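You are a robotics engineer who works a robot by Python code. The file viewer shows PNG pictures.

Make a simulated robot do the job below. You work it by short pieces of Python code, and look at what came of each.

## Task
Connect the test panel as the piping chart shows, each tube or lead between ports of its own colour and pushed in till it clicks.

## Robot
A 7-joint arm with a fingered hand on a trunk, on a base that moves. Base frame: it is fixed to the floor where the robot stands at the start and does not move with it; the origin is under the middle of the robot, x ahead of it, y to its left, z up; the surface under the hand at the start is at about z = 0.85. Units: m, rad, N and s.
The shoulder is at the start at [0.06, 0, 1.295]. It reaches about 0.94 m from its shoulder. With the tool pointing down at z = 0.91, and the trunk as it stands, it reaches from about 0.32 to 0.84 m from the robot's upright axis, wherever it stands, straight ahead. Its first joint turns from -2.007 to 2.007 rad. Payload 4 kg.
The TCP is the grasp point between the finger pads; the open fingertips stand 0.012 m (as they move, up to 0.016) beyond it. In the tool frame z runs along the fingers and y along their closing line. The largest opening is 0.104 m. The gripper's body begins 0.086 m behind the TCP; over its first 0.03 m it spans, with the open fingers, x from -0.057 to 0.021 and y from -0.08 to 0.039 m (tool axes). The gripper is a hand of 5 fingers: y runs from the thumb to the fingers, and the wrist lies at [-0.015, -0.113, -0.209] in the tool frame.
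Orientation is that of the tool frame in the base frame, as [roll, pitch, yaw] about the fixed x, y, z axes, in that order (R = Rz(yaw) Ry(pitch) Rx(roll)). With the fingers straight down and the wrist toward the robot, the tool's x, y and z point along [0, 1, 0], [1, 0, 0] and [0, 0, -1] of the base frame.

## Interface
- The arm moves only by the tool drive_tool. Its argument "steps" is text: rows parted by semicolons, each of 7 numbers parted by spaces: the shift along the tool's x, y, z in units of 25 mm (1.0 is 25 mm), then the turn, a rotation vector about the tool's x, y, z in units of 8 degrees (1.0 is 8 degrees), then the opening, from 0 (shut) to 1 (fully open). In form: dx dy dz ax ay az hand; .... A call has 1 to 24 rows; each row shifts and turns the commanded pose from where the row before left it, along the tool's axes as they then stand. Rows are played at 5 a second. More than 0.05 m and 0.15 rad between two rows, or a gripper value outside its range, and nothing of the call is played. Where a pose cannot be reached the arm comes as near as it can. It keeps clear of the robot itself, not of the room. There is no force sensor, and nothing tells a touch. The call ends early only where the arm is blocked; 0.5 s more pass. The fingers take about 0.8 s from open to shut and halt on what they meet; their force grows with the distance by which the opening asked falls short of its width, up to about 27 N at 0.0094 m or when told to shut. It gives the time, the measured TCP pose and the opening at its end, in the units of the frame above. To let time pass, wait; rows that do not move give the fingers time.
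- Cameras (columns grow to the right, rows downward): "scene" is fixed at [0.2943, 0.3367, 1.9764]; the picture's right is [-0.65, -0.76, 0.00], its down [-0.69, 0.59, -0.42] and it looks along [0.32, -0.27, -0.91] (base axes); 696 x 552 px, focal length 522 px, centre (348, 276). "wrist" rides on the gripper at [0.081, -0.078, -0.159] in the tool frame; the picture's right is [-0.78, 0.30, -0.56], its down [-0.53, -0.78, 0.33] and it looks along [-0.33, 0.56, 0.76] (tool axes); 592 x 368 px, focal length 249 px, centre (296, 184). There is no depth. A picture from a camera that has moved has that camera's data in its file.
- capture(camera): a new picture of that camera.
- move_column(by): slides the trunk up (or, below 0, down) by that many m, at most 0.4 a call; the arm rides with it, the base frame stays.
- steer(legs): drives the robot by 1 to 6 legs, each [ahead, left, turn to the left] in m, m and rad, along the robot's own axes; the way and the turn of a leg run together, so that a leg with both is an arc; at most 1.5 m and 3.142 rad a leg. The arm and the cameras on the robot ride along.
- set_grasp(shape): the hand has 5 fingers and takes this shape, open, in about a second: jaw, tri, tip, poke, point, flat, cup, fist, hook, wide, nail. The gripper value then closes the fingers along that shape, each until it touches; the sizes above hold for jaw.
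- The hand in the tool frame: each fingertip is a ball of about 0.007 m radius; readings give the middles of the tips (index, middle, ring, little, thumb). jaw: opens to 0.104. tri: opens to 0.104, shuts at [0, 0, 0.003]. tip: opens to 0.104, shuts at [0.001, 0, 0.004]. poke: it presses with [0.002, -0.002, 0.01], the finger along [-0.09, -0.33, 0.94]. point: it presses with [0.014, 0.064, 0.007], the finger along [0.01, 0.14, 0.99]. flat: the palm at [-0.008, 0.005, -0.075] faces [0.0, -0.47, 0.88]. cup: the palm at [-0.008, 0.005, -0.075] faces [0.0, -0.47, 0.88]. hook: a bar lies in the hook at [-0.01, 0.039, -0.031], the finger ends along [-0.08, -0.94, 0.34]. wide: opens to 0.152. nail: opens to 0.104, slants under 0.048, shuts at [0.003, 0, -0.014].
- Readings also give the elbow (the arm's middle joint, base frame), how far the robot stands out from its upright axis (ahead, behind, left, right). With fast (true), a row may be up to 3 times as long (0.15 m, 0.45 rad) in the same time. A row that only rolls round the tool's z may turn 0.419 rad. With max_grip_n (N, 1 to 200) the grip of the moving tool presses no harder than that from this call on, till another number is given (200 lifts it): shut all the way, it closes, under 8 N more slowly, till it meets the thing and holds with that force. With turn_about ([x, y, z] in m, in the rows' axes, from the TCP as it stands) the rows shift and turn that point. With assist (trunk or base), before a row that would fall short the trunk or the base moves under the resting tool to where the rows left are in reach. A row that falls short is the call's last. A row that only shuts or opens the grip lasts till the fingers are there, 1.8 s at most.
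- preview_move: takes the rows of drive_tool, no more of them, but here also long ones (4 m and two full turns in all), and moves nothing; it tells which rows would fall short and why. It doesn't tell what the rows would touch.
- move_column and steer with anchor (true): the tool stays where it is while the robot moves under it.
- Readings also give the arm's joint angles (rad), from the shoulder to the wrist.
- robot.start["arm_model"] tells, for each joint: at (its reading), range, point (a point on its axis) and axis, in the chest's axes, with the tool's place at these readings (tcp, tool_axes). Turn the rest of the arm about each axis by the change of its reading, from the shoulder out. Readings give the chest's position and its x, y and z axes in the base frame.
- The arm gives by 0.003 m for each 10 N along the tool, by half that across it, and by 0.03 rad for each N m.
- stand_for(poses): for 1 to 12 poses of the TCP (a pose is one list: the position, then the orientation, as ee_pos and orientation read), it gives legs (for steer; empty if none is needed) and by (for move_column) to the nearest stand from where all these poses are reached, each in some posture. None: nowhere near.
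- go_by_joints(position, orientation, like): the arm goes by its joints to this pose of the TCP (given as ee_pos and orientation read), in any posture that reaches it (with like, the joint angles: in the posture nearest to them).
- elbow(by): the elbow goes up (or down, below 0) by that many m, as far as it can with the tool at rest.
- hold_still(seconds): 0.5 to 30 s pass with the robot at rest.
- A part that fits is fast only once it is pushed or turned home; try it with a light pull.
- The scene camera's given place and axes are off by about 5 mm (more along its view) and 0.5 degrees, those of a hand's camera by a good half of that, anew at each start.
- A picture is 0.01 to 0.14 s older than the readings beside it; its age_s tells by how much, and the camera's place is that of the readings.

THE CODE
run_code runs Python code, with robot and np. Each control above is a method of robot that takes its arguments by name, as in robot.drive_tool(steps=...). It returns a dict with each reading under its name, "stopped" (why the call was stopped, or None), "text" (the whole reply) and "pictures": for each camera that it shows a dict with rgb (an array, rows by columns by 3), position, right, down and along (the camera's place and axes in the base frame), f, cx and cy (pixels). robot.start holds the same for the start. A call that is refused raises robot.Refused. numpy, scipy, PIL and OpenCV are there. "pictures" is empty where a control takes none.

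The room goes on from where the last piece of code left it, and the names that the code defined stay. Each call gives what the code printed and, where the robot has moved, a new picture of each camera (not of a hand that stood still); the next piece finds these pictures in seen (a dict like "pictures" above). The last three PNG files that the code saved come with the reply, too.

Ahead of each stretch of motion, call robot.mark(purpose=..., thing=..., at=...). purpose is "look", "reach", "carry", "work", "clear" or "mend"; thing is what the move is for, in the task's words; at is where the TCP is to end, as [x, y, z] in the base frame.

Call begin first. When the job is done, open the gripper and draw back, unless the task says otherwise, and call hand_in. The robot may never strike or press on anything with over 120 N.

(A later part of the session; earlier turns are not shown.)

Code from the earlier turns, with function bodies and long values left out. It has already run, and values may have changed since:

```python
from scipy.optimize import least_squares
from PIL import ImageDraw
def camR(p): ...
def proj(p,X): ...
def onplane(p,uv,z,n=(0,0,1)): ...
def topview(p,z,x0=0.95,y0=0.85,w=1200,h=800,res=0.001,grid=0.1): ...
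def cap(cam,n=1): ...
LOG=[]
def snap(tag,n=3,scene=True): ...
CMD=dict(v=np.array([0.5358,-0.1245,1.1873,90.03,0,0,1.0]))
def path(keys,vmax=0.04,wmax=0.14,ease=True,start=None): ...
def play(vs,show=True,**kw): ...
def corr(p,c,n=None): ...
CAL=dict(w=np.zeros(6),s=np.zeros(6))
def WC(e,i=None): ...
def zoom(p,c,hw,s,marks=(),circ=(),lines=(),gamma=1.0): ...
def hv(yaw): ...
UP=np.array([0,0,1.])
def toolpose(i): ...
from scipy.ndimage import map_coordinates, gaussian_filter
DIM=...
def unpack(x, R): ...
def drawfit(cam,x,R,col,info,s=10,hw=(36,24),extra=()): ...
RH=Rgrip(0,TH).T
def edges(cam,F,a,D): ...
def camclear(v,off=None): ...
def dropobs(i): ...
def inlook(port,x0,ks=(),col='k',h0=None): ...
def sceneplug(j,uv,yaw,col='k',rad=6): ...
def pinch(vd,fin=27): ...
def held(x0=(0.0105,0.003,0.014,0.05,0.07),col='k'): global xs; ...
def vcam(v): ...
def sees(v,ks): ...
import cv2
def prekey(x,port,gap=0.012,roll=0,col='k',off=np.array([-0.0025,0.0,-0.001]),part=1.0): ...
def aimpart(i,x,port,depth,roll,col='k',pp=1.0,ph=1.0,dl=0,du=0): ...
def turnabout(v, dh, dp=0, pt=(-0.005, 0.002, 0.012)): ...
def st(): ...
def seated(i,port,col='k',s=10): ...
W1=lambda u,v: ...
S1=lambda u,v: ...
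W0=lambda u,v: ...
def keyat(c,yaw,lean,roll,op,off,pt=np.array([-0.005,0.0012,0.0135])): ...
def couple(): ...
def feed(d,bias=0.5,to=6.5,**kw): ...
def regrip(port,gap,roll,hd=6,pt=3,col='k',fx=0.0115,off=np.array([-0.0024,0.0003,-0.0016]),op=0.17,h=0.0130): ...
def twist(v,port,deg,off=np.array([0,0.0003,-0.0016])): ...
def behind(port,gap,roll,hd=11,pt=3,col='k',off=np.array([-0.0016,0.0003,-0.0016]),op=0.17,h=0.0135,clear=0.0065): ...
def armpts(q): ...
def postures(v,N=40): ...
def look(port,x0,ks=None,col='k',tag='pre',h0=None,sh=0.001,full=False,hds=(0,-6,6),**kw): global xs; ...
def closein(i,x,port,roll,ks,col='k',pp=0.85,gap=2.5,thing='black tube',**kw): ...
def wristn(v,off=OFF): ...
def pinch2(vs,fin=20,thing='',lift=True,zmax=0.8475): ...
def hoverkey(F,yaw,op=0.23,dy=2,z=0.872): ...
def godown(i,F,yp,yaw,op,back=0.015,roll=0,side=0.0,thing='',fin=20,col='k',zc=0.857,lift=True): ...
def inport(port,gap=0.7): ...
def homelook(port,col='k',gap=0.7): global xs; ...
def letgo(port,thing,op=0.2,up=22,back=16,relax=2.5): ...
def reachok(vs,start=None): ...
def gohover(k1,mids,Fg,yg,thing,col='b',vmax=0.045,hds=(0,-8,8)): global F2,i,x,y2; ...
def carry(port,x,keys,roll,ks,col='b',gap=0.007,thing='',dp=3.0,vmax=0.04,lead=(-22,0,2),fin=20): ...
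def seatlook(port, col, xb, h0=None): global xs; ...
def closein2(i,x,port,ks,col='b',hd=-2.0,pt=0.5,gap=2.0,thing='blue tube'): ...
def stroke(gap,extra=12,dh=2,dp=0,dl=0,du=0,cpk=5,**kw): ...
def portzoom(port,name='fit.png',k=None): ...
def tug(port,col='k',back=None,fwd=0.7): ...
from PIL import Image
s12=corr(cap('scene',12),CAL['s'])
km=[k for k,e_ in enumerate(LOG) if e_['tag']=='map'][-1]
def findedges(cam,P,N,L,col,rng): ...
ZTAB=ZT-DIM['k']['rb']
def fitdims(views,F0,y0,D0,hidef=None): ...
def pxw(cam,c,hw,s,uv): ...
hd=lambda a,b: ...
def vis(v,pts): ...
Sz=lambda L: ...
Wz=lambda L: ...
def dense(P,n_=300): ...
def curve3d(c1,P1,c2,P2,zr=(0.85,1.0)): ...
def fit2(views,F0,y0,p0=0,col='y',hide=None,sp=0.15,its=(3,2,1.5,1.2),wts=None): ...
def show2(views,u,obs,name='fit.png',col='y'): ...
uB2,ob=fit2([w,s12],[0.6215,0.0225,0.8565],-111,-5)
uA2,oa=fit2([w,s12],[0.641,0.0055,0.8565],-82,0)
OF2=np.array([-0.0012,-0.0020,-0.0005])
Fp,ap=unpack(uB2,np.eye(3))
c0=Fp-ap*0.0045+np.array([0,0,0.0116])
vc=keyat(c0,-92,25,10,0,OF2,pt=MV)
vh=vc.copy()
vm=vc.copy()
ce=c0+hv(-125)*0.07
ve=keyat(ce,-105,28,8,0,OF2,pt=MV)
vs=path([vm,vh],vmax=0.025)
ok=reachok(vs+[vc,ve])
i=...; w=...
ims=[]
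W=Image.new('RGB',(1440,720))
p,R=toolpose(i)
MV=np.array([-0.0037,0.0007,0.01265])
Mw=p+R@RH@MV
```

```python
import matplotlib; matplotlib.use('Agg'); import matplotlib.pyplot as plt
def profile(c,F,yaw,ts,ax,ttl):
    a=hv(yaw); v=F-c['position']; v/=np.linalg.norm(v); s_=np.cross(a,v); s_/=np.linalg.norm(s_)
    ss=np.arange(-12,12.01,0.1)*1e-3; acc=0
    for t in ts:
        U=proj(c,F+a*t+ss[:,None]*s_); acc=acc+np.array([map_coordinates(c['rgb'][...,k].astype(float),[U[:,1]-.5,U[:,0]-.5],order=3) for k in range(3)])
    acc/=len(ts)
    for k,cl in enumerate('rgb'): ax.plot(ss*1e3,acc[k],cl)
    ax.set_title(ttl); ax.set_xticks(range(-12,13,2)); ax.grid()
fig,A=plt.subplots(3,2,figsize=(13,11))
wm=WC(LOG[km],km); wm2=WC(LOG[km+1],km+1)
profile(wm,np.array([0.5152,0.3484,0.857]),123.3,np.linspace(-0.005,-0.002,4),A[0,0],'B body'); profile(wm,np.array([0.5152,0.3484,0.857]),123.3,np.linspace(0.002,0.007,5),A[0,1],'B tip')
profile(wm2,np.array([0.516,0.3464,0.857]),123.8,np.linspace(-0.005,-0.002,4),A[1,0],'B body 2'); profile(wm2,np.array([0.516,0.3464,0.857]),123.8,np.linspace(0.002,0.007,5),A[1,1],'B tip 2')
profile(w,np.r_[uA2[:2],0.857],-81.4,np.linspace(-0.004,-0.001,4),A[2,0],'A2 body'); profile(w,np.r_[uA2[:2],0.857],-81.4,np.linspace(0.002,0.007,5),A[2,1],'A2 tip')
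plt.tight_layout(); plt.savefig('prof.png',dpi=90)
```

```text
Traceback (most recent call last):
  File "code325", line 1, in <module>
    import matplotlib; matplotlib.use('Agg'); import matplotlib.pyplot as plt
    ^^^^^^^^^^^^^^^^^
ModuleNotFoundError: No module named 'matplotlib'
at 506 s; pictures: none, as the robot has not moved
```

```python
def profile(c,F,yaw,ts,ttl):
    a=hv(yaw); v=F-c['position']; v/=np.linalg.norm(v); s_=np.cross(a,v); s_/=np.linalg.norm(s_)
    ss=np.arange(-12,12.01,0.1)*1e-3; acc=0
    for t in ts:
        U=proj(c,F+a*t+ss[:,None]*s_); acc=acc+np.array([map_coordinates(c['rgb'][...,k].astype(float),[U[:,1]-.5,U[:,0]-.5],order=3) for k in range(3)])
    acc/=len(ts); im=Image.new('RGB',(720,330),'white'); d=ImageDraw.Draw(im)
    for g in range(-12,13): d.line([(360+g*30,0),(360+g*30,300)],fill=(220,220,220)); d.text((356+g*30,305),str(g),fill='black')
    for k,cl in enumerate(('red','green','blue')): d.line([(360+s*3e4,300-y*1.15) for s,y in zip(ss,acc[k])],fill=cl,width=2)
    d.text((5,5),ttl,fill='black'); return im
wm=WC(LOG[km],km); wm2=WC(LOG[km+1],km+1); b_=np.linspace(-0.005,-0.002,4); t_=np.linspace(0.002,0.007,5)
ims=[profile(wm,np.array([0.5152,0.3484,0.857]),123.3,b_,'B body'),profile(wm,np.array([0.5152,0.3484,0.857]),123.3,t_,'B tip'),
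profile(wm2,np.array([0.516,0.3464,0.857]),123.8,b_,'B body 2'),profile(wm2,np.array([0.516,0.3464,0.857]),123.8,t_,'B tip 2'),
profile(w,np.r_[uA2[:2],0.857],-81.4,b_+0.001,'A2 body'),profile(w,np.r_[uA2[:2],0.857],-81.4,t_,'A2 tip')]
W=Image.new('RGB',(1440,990)); [W.paste(im,(720*(k%2),330*(k//2))) for k,im in enumerate(ims)]; W.save('prof.png')
```

```text
at 506 s; pictures: prof.png
```

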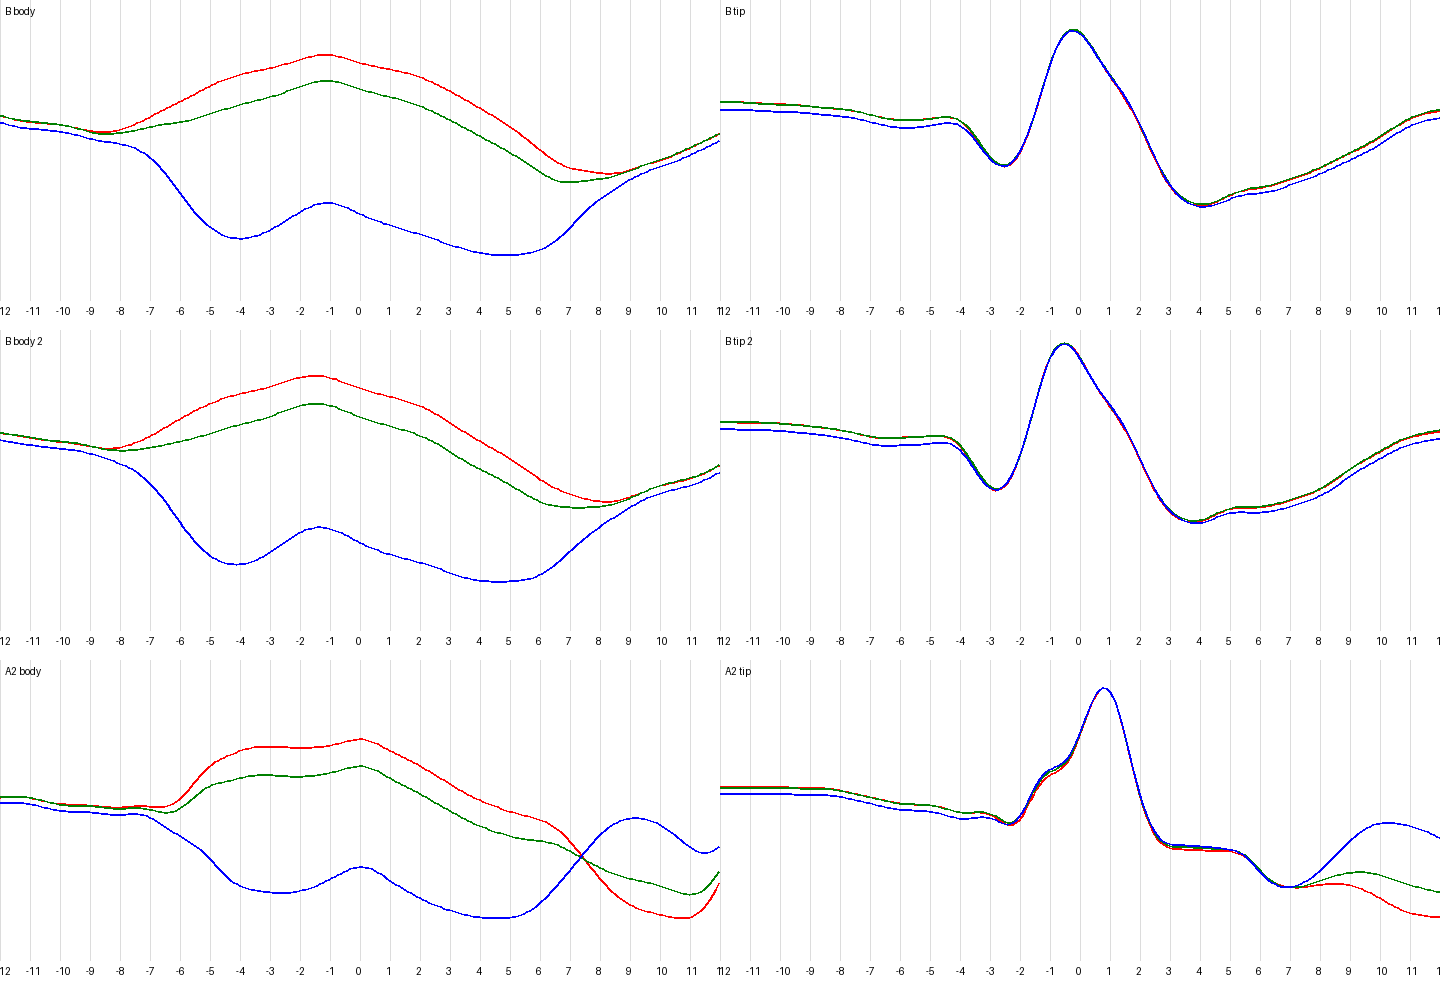

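```python
DIM['y']=dict(rt=0.0042,lt=0.0095,rb=0.00672,lb=0.0236,ch=0.001)
L2=np.cross(UP,hv(-110)); v1=CMD['v'].copy(); v1[:3]+=L2*0.0022; v1[2]-=0.006; v2=v1.copy(); v2[2]-=0.009
robot.mark(purpose='reach',thing='yellow lead, plug for S1',at=[float(a) for a in v2[:3]])
play(path([v1,v2],vmax=0.008)); e=snap('vpress'); i=len(LOG)-1; print((e['tips'][[0,4]]@RH*1e3).round(1)); w=WC(e,i)
zoom(w,(300,225),(70,55),8,marks=[Fp,Fp-ap*0.0236]).save('wz.png')
```

```text
t 507.6 pos [0.6267 0.025  0.8569] err mm [-0.3 -1.9  4. ] deg [-0.02  0.19 -0.17] open 0.0 q [ 0.41  1.27  0.64  1.42  2.19 -1.39  0.81] elb [0.5033, -0.0155, 1.3083] chest [0.1409, 0.12, 1.205]
[[-2.7 -4.3 14.7]
 [-5.3  5.7 14.2]]
at 508 s; pictures: scene, wrist, wz.png
```

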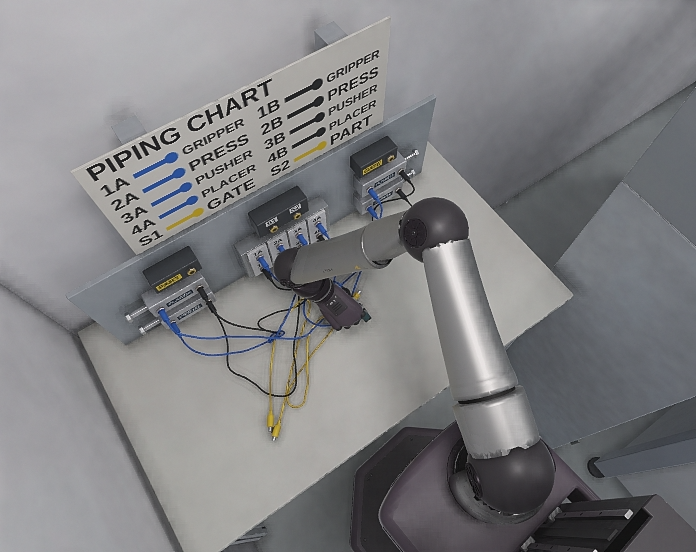

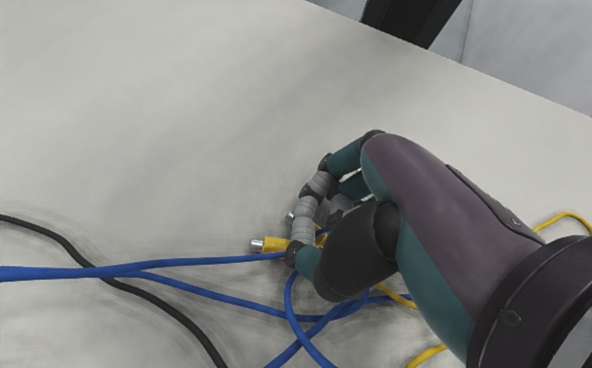

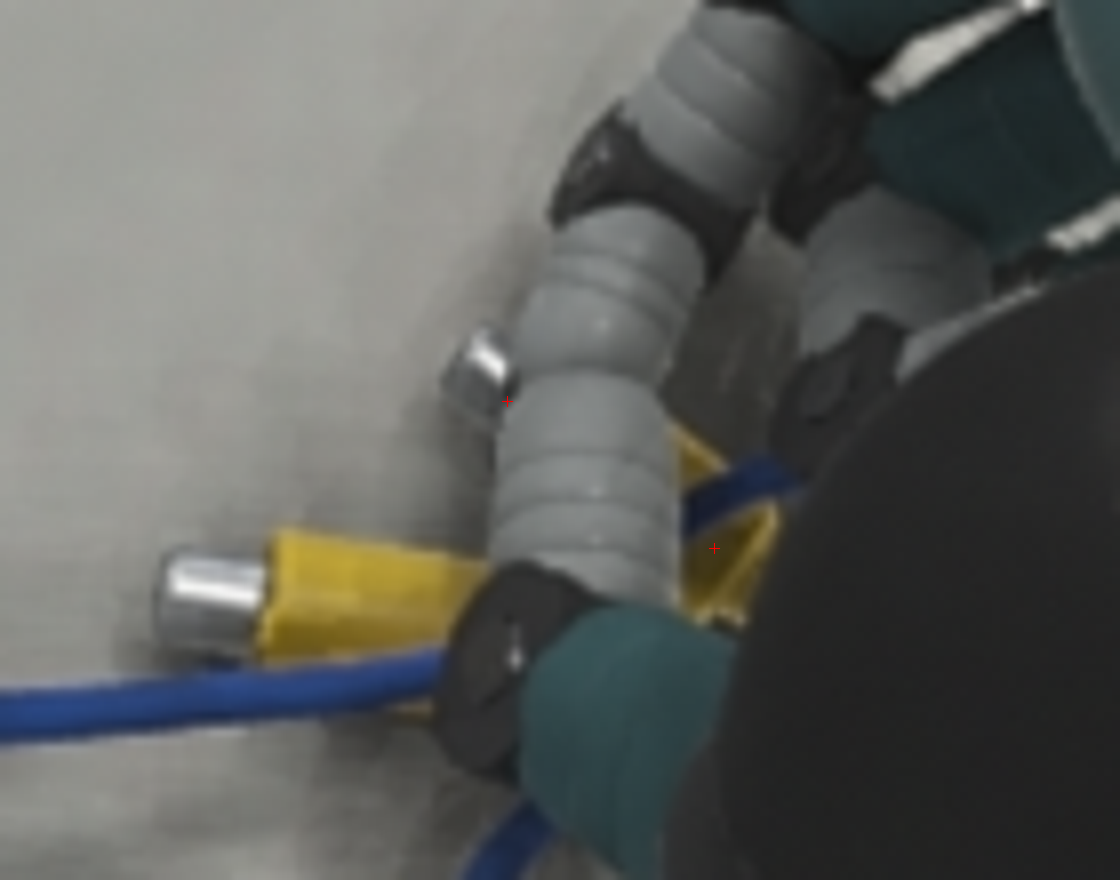

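```python
p,R=toolpose(i); T=p+R@e['tips'][4]; I_=p+R@e['tips'][0]
Z=lambda uv:np.array(uv)/8+[230,170]
def ray(c,uv): 
    a=onplane(c,uv,0.85)-c['position']; return a/np.linalg.norm(a)
FA=np.r_[uA2[:2],0.8567]+np.array([0.0015,0,0]); aA=hv(-81.4); FB=Fp+L2*0.0015; FB[2]=0.8567; aB=ap
def dseg(P,F,a,L=0.0236):
    t=np.clip((P-F)@a,-L,0); return np.linalg.norm(P-F-t*a)*1e3,t*1e3
print('thumb',T,dseg(T,FB,aB),dseg(T,FA,aA),'index',I_,dseg(I_,FB,aB))
for nm,uv in (('thumb link end',(590,590)),('IP',(560,660))):
  for Ll in (0.016,0.022,0.028):
    r_=ray(w,Z(uv)); ts=np.arange(0.12,0.2,0.0002); X=w['position']+ts[:,None]*r_; dd=np.linalg.norm(X-T,axis=1); k=np.where((dd[:-1]>Ll)&(dd[1:]<=Ll))[0]
    if len(k): K=X[k[0]]; print(nm,Ll,K.round(4),'slope',np.degrees(np.arcsin((K-T)[2]/Ll)).round(),[round(dseg(T+(K-T)*f,FA,aA)[0],1) for f in (0,0.3,0.6,1)])
for uv in ((0,715),(250,700),(440,675),(690,510),(780,470)):
    print(uv,[onplane(w,Z(uv),z).round(4).tolist() for z in (0.866,0.875,0.885)])
print('A2',FA,FA-aA*0.0236,'B2',FB,FB-aB*0.0236)
zoom(w,(300,225),(70,55),8,marks=[T,I_,FB,FB+aB*0.0095,FB-aB*0.0236,FA,FA+aA*0.0095,FA-aA*0.0236],gamma=0.6).save('wz.png')
zoom(corr(cap('scene',8),CAL['s']),(350,300),(40,32),14).save('sz.png')
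```

```text
thumb [0.6287 0.0309 0.8727] (np.float64(14.957107655602863), np.float64(-11.18649529956073)) (np.float64(19.136532474344182), np.float64(-23.599999999999998)) index [0.6187 0.0287 0.8712] (np.float64(15.192538625814445), np.float64(-5.541824338770711))
Traceback (most recent call last):
  File "code2", line 15, in onplane
    n=np.array(n,float); d=ray(p,uv); return p['position']+d*(z-n@p['position'])/(n@d)
                           ~~~^^^^^^
  File "code328", line 4, in ray
    a=onplane(c,uv,0.85)-c['position']; return a/np.linalg.norm(a)
      ~~~~~~~^^^^^^^^^^^
  File "code2", line 15, in onplane
    n=np.array(n,float); d=ray(p,uv); return p['position']+d*(z-n@p['position'])/(n@d)
                           ~~~^^^^^^
  File "code328", line 4, in ray
    a=onplane(c,uv,0.85)-c['position']; return a/np.linalg.norm(a)
      ~~~~~~~^^^^^^^^^^^
RecursionError: maximum recursion depth exceeded
at 508 s; pictures: none, as the robot has not moved
```

```python
def ray(p,uv):
    d=np.array([(uv[0]-p['cx'])/p['f'],(uv[1]-p['cy'])/p['f'],1.])@camR(p); return d/np.linalg.norm(d)
for nm,uv in (('thumb link end',(590,590)),('IP',(560,660))):
  for Ll in (0.016,0.022,0.028):
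    r_=ray(w,Z(uv)); ts=np.arange(0.12,0.2,0.0002); X=w['position']+ts[:,None]*r_; dd=np.linalg.norm(X-T,axis=1); k=np.where((dd[:-1]>Ll)&(dd[1:]<=Ll))[0]
    if len(k): K=X[k[0]]; print(nm,Ll,K.round(4),'slope',np.degrees(np.arcsin((K-T)[2]/Ll)).round(),[round(dseg(T+(K-T)*f,FA,aA)[0],1) for f in (0,0.3,0.6,1)])
for uv in ((0,715),(250,700),(440,675),(690,510),(780,470)):
    print(uv,[onplane(w,Z(uv),z).round(4).tolist() for z in (0.866,0.875,0.885)])
print('A2',FA,FA-aA*0.0236,'B2',FB,FB-aB*0.0236)
zoom(w,(300,225),(70,55),8,marks=[T,I_,FB,FB+aB*0.0095,FB-aB*0.0236,FA,FA+aA*0.0095,FA-aA*0.0236],gamma=0.6).save('wz.png')
zoom(corr(cap('scene',8),CAL['s']),(350,300),(40,32),14).save('sz.png')
```

```text
thumb link end 0.016 [0.6413 0.0334 0.8823] slope 37.0 [np.float64(19.1), np.float64(20.2), np.float64(22.3), np.float64(26.2)]
thumb link end 0.022 [0.6428 0.0326 0.8897] slope 51.0 [np.float64(19.1), np.float64(22.2), np.float64(26.5), np.float64(33.5)]
thumb link end 0.028 [0.644  0.0319 0.8962] slope 57.0 [np.float64(19.1), np.float64(23.9), np.float64(30.3), np.float64(40.0)]
IP 0.022 [0.6475 0.0324 0.8842] slope 31.0 [np.float64(19.1), np.float64(20.2), np.float64(23.2), np.float64(29.1)]
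IP 0.028 [0.6488 0.0316 0.8924] slope 45.0 [np.float64(19.1), np.float64(22.5), np.float64(28.1), np.float64(37.2)]
(0, 715) [[0.663, -0.0087, 0.866], [0.6635, -0.0074, 0.875], [0.664, -0.0059, 0.885]]
(250, 700) [[0.6557, 0.0102, 0.866], [0.6565, 0.0106, 0.875], [0.6575, 0.011, 0.885]]
(440, 675) [[0.6489, 0.0248, 0.866], [0.6501, 0.0244, 0.875], [0.6515, 0.0239, 0.885]]
(690, 510) [[0.6286, 0.0417, 0.866], [0.6309, 0.0404, 0.875], [0.6334, 0.039, 0.885]]
(780, 470) [[0.6225, 0.0486, 0.866], [0.6251, 0.0469, 0.875], [0.628, 0.0451, 0.885]]
A2 [0.6424 0.0049 0.8567] [0.6388 0.0283 0.8567] B2 [0.6231 0.0231 0.8567] [0.631  0.0452 0.8597]
at 508 s; pictures: wz.png, sz.png
```

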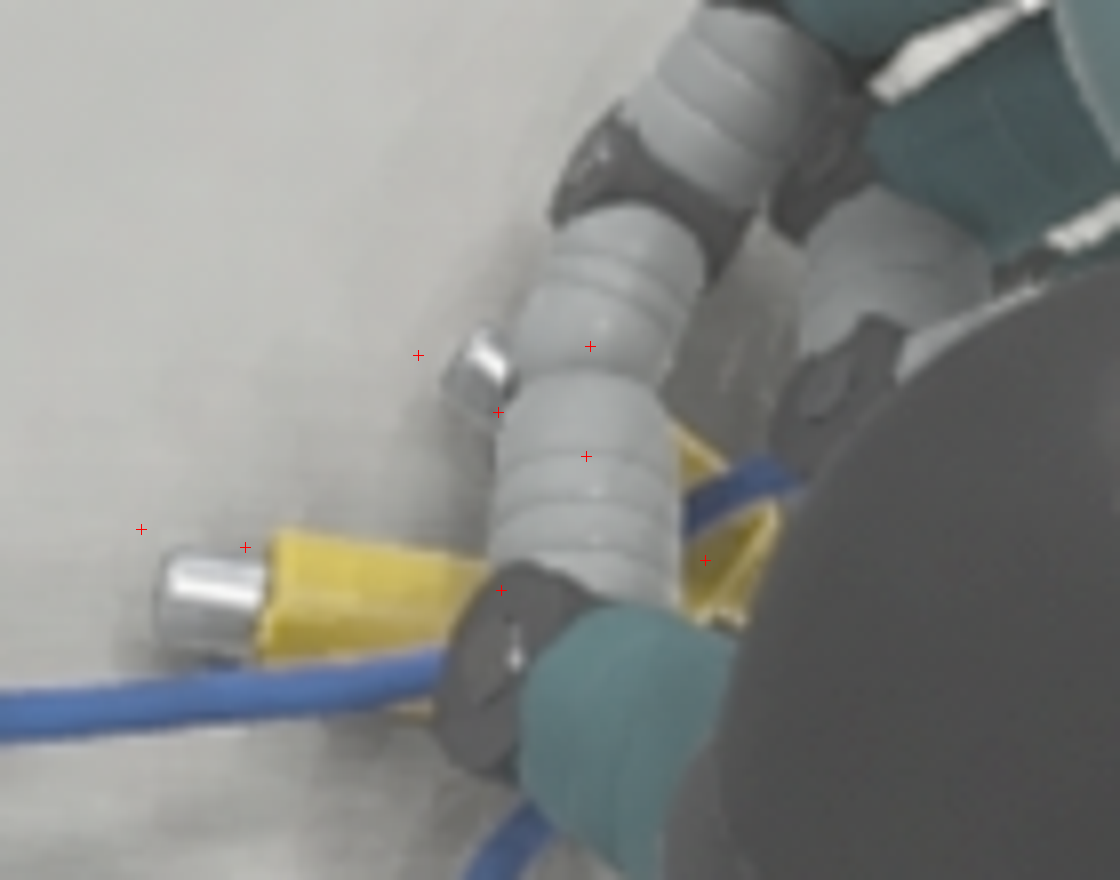

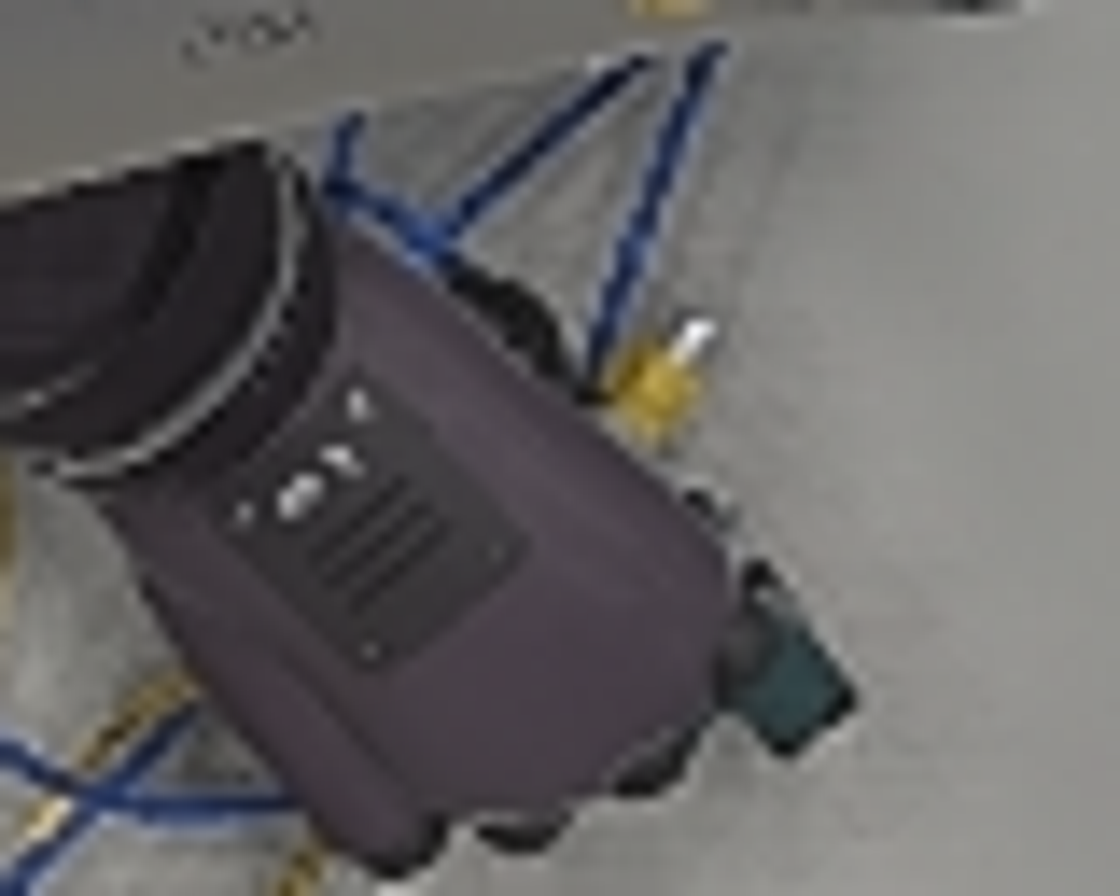

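```python
b=CMD['v'].copy(); k_1=b.copy(); k_1[:3]+=hv(-113)*0.012; k_1[2]+=0.0018
k_2=k_1.copy(); k_2[:3]+=hv(-122)*0.028; k_2[3]=-96; k_3=k_2.copy(); k_3[:3]+=hv(-135)*0.034; k_3[3]=-102
robot.mark(purpose='work',thing='yellow lead: slide its plug clear of its neighbour',at=[float(a) for a in k_3[:3]])
play(path([k_1,k_2,k_3],vmax=0.013)); e=snap('vdrag'); i=len(LOG)-1; print((e['tips'][[0,4]]@RH*1e3).round(1)); w=WC(e,i)
zoom(w,(300,235),(90,75),6,gamma=0.7).save('wz.png')
```

```text
t 509.5 pos [ 0.5815 -0.0342  0.8542] err mm [-2.  -2.2 -0.5] deg [-0.01 -0.08 -0.02] open 0.0 q [ 0.57  1.23  0.6   1.52  2.22 -1.32  0.86] elb [0.4775, -0.0579, 1.3212] chest [0.1409, 0.1204, 1.2065]
[[-2.7 -4.3 14.7]
 [-5.7  4.2 14.4]]
at 510 s; pictures: scene, wrist, wz.png
```

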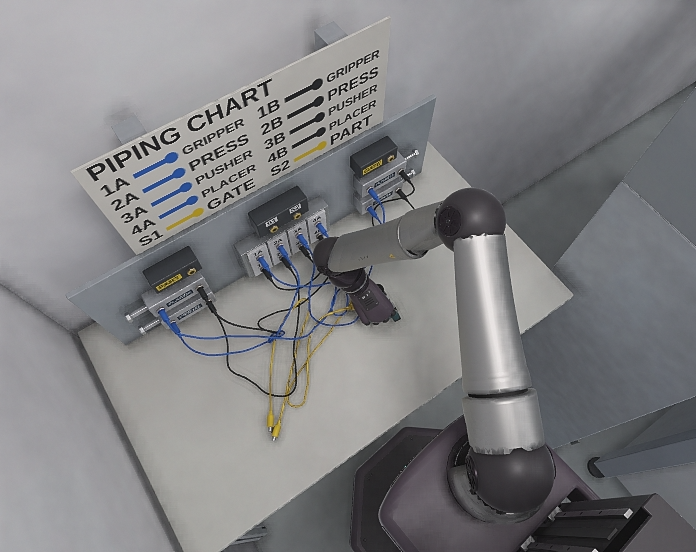

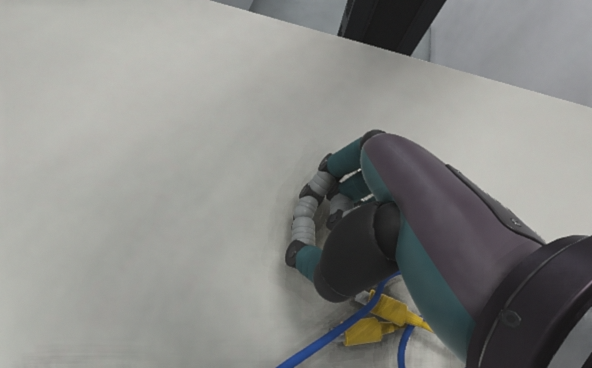

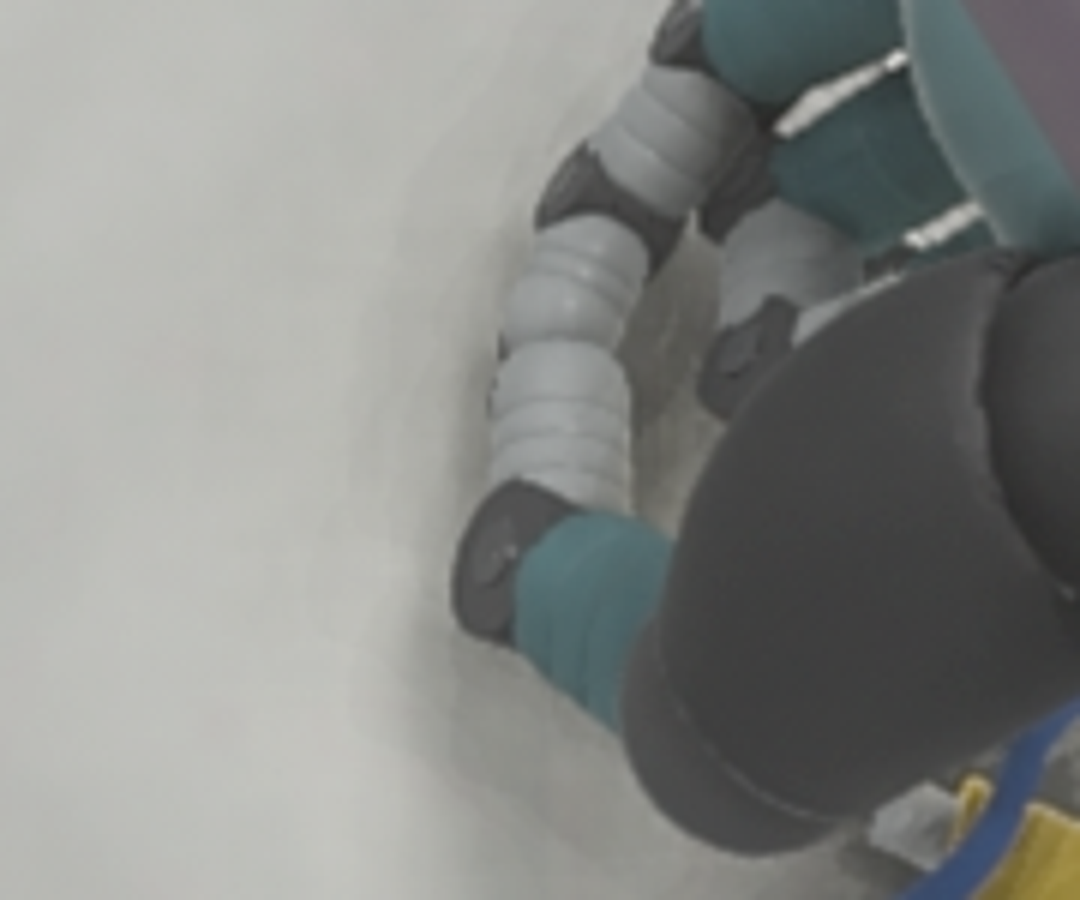

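```python
zoom(w,(372,318),(70,50),9,gamma=0.8).save('wz.png')
Z=lambda uv:np.array(uv)/9+[302,268]
topview(w,0.857,x0=0.70,y0=0.10,w=900,h=800,res=0.00015,grid=0.02).save('top.png')
```

```text
at 510 s; pictures: wz.png, top.png
```

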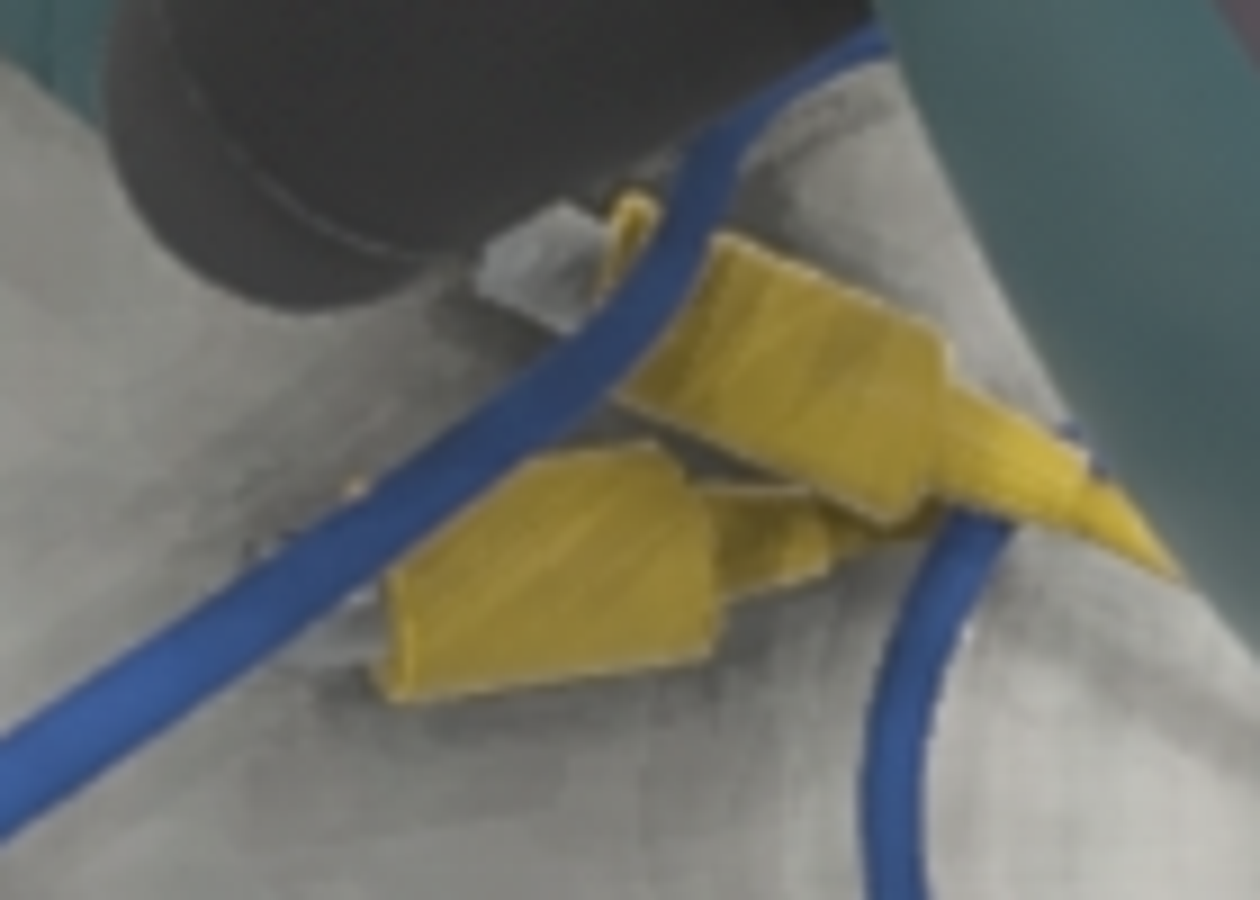

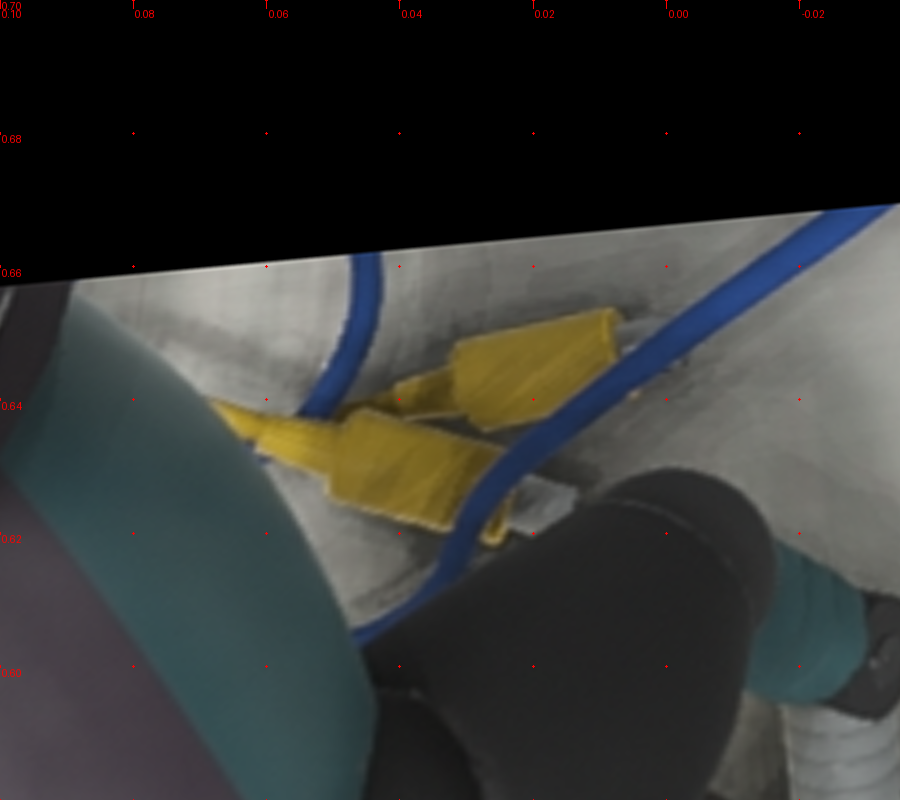

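```python
def bluemask(c,grow=2):
    a=c['rgb'].astype(float); m=(a[...,2]-a[...,0]>25).astype(np.uint8); m=cv2.dilate(m,np.ones((2*grow+1,2*grow+1),np.uint8))
    def f(uv):
        uv=np.atleast_2d(uv); return m[np.clip(uv[:,1].astype(int),0,m.shape[0]-1),np.clip(uv[:,0].astype(int),0,m.shape[1]-1)]>0
    return f
uB3,ob=fit2([w],[0.6262,0.0250,0.8567],-107,-4,hide=[bluemask(w)]); show2([w],uB3,ob,'b2.png')
uA3,oa=fit2([w],[0.6468,0.008,0.8567],-77,0,hide=[bluemask(w)],sp=0.03); show2([w],uA3,oa,'a2.png')
print(w['position'])
wp=WC(LOG[i-1],i-1); a=drawfit(wp,uB3,np.eye(3),'y',dict(m=np.zeros((0,2))),s=12,hw=(30,30)); b=drawfit(wp,uA3,np.eye(3),'y',dict(m=np.zeros((0,2))),s=12,hw=(30,30))
W=Image.new('RGB',(1440,720)); W.paste(a,(0,0)); W.paste(b,(720,0)); W.save('prev.png')
```

```text
[0.6257 0.0246 0.8566] [-103.9    0. ] [30]
[0.6471 0.0064 0.8569] [-77.9   0.6] [26]
[ 0.6256 -0.0498  1.0376]
at 510 s; pictures: b2.png, a2.png, prev.png
```

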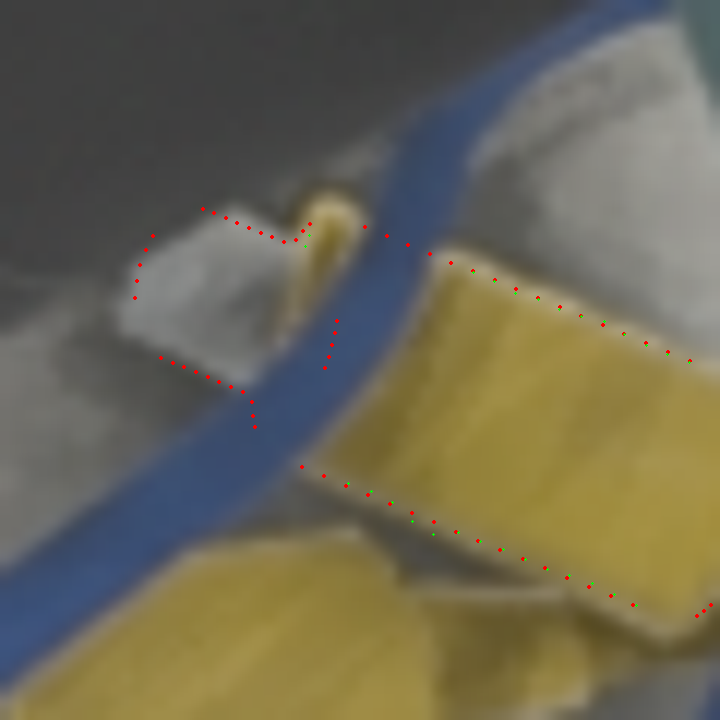

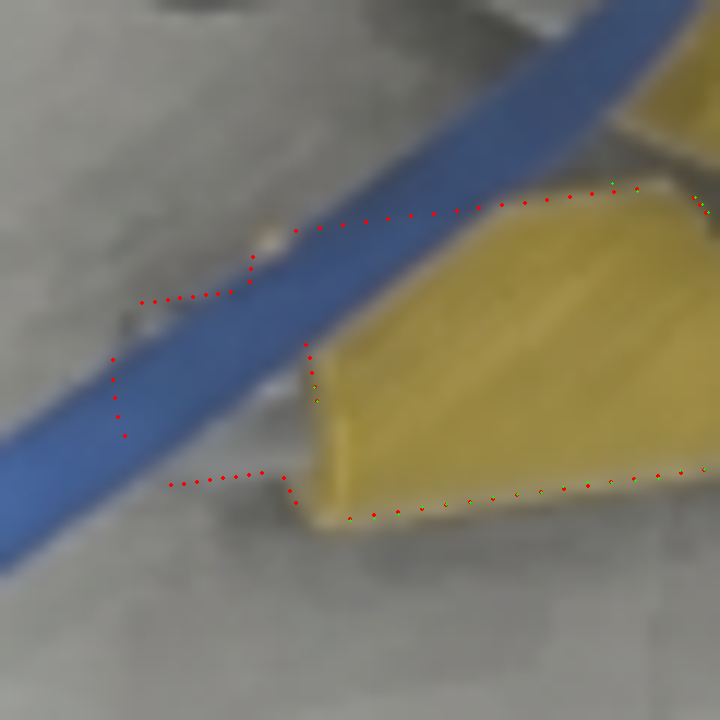

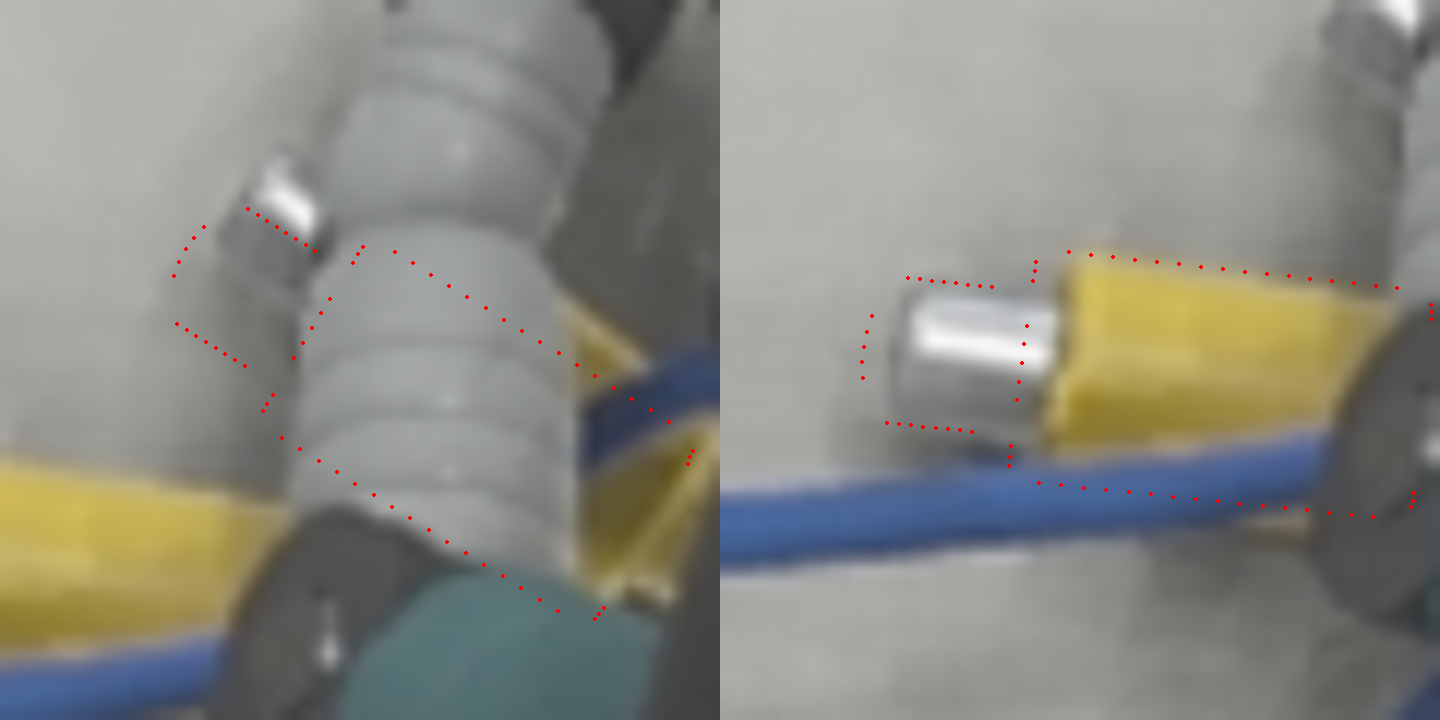

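```python
s12=corr(cap('scene',12),CAL['s'])
zoom(s12,(335,320),(42,34),16,marks=[[0.637,0.064,0.864],[0.643,0.081,0.868],[0.648,0.098,0.871],[0.650,0.112,0.870]]).save('sz.png')
```

```text
at 510 s; pictures: sz.png
```

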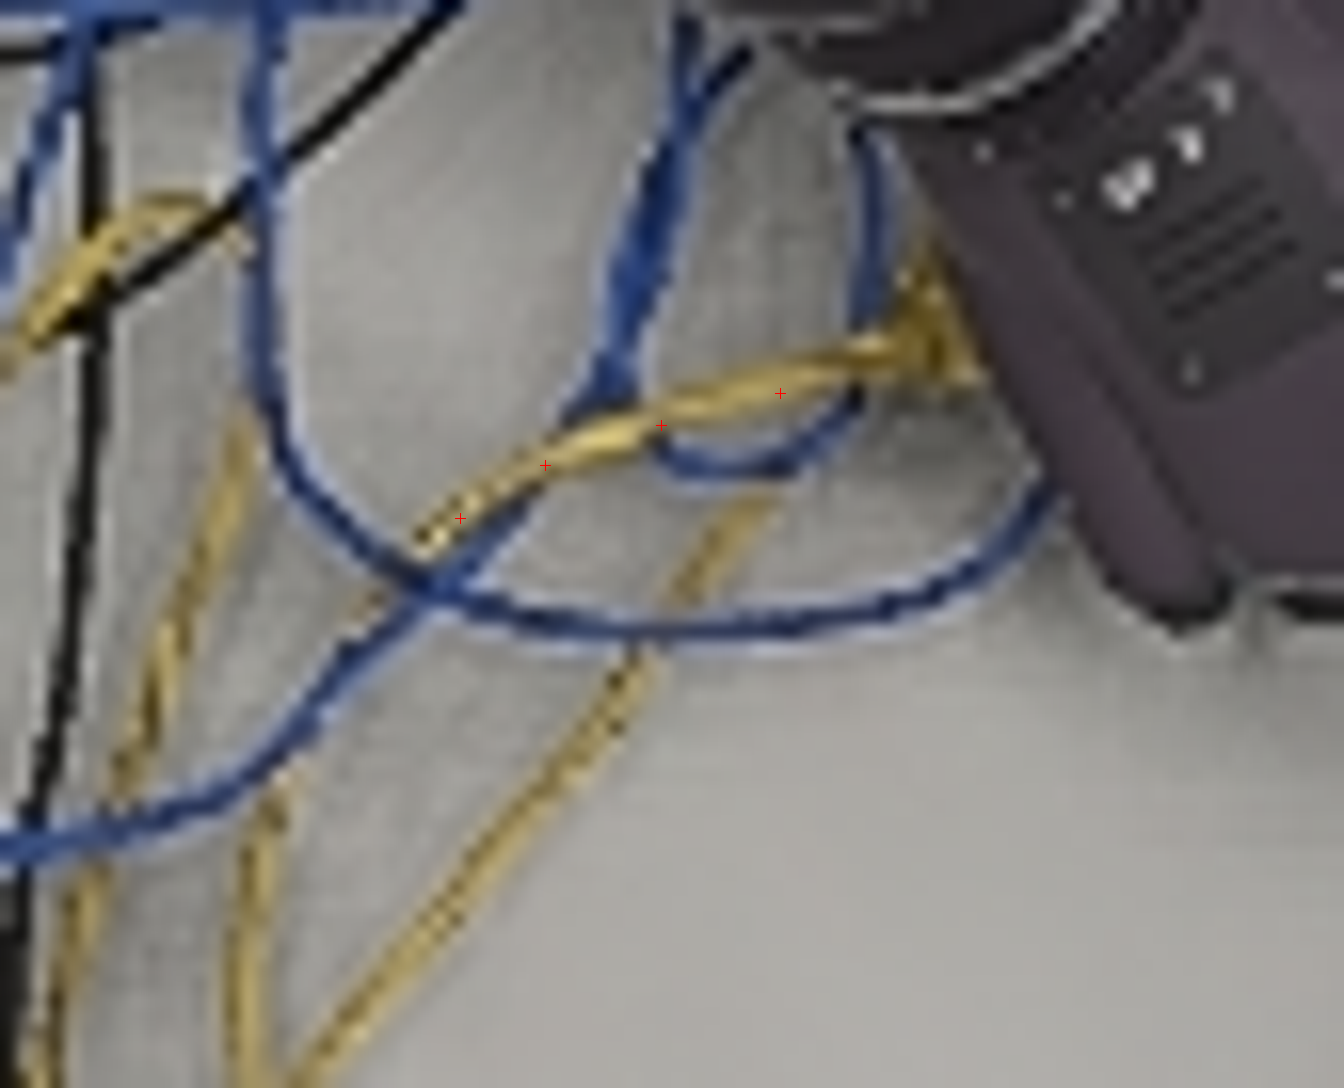

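```python
cY=np.array([0.648,0.096,0.871]); MO=np.array([-0.0042,0.001,0.0135])
vg=keyat(cY,-105,18,9,0.13,OF2,pt=MO); vh=vg.copy(); vh[2]+=0.020
b=CMD['v'].copy(); k_1=b.copy(); k_1[2]+=0.028; k_1[1]+=0.006; k_1[6]=0.05; k_2=vh.copy(); k_2[:3]+=[-0.02,-0.03,0.014]
vs=path([k_1,k_2,vh],vmax=0.028); print(wristn(vg),wristn(vh),camclear(vg)); ok=reachok(vs+[vg]); print(ok)
if ok and wristn(vg)[0]<0.742:
    robot.mark(purpose='mend',thing='yellow lead: take its cable to free the plug',at=[float(a) for a in vg[:3]])
    play(vs); e=snap('chover',n=5); i=len(LOG)-1; print((e['tips'][[0,4]]@RH*1e3).round(1)); w=WC(e,i)
    zoom(w,(280,235),(90,70),7,gamma=0.8,marks=[[0.637,0.064,0.864],[0.643,0.081,0.868],[0.648,0.098,0.871],[0.650,0.112,0.870]]).save('wz.png')
```

```text
[0.725 0.232 1.067] [0.725 0.232 1.087] 95.8
True
t 511.8 pos [0.6492 0.0939 0.8766] err mm [-0.8 -2.5 -0.8] deg [0.07 0.18 0.25] open 0.0133 q [ 0.37  1.3   0.74  1.29  2.38 -1.45  0.89] elb [0.5142, -0.0017, 1.3001] chest [0.1412, 0.1208, 1.2065]
[[ -4.7 -14.3  13.9]
 [ -5.8  14.5  14.3]]
at 514 s; pictures: scene, wrist, wz.png
```

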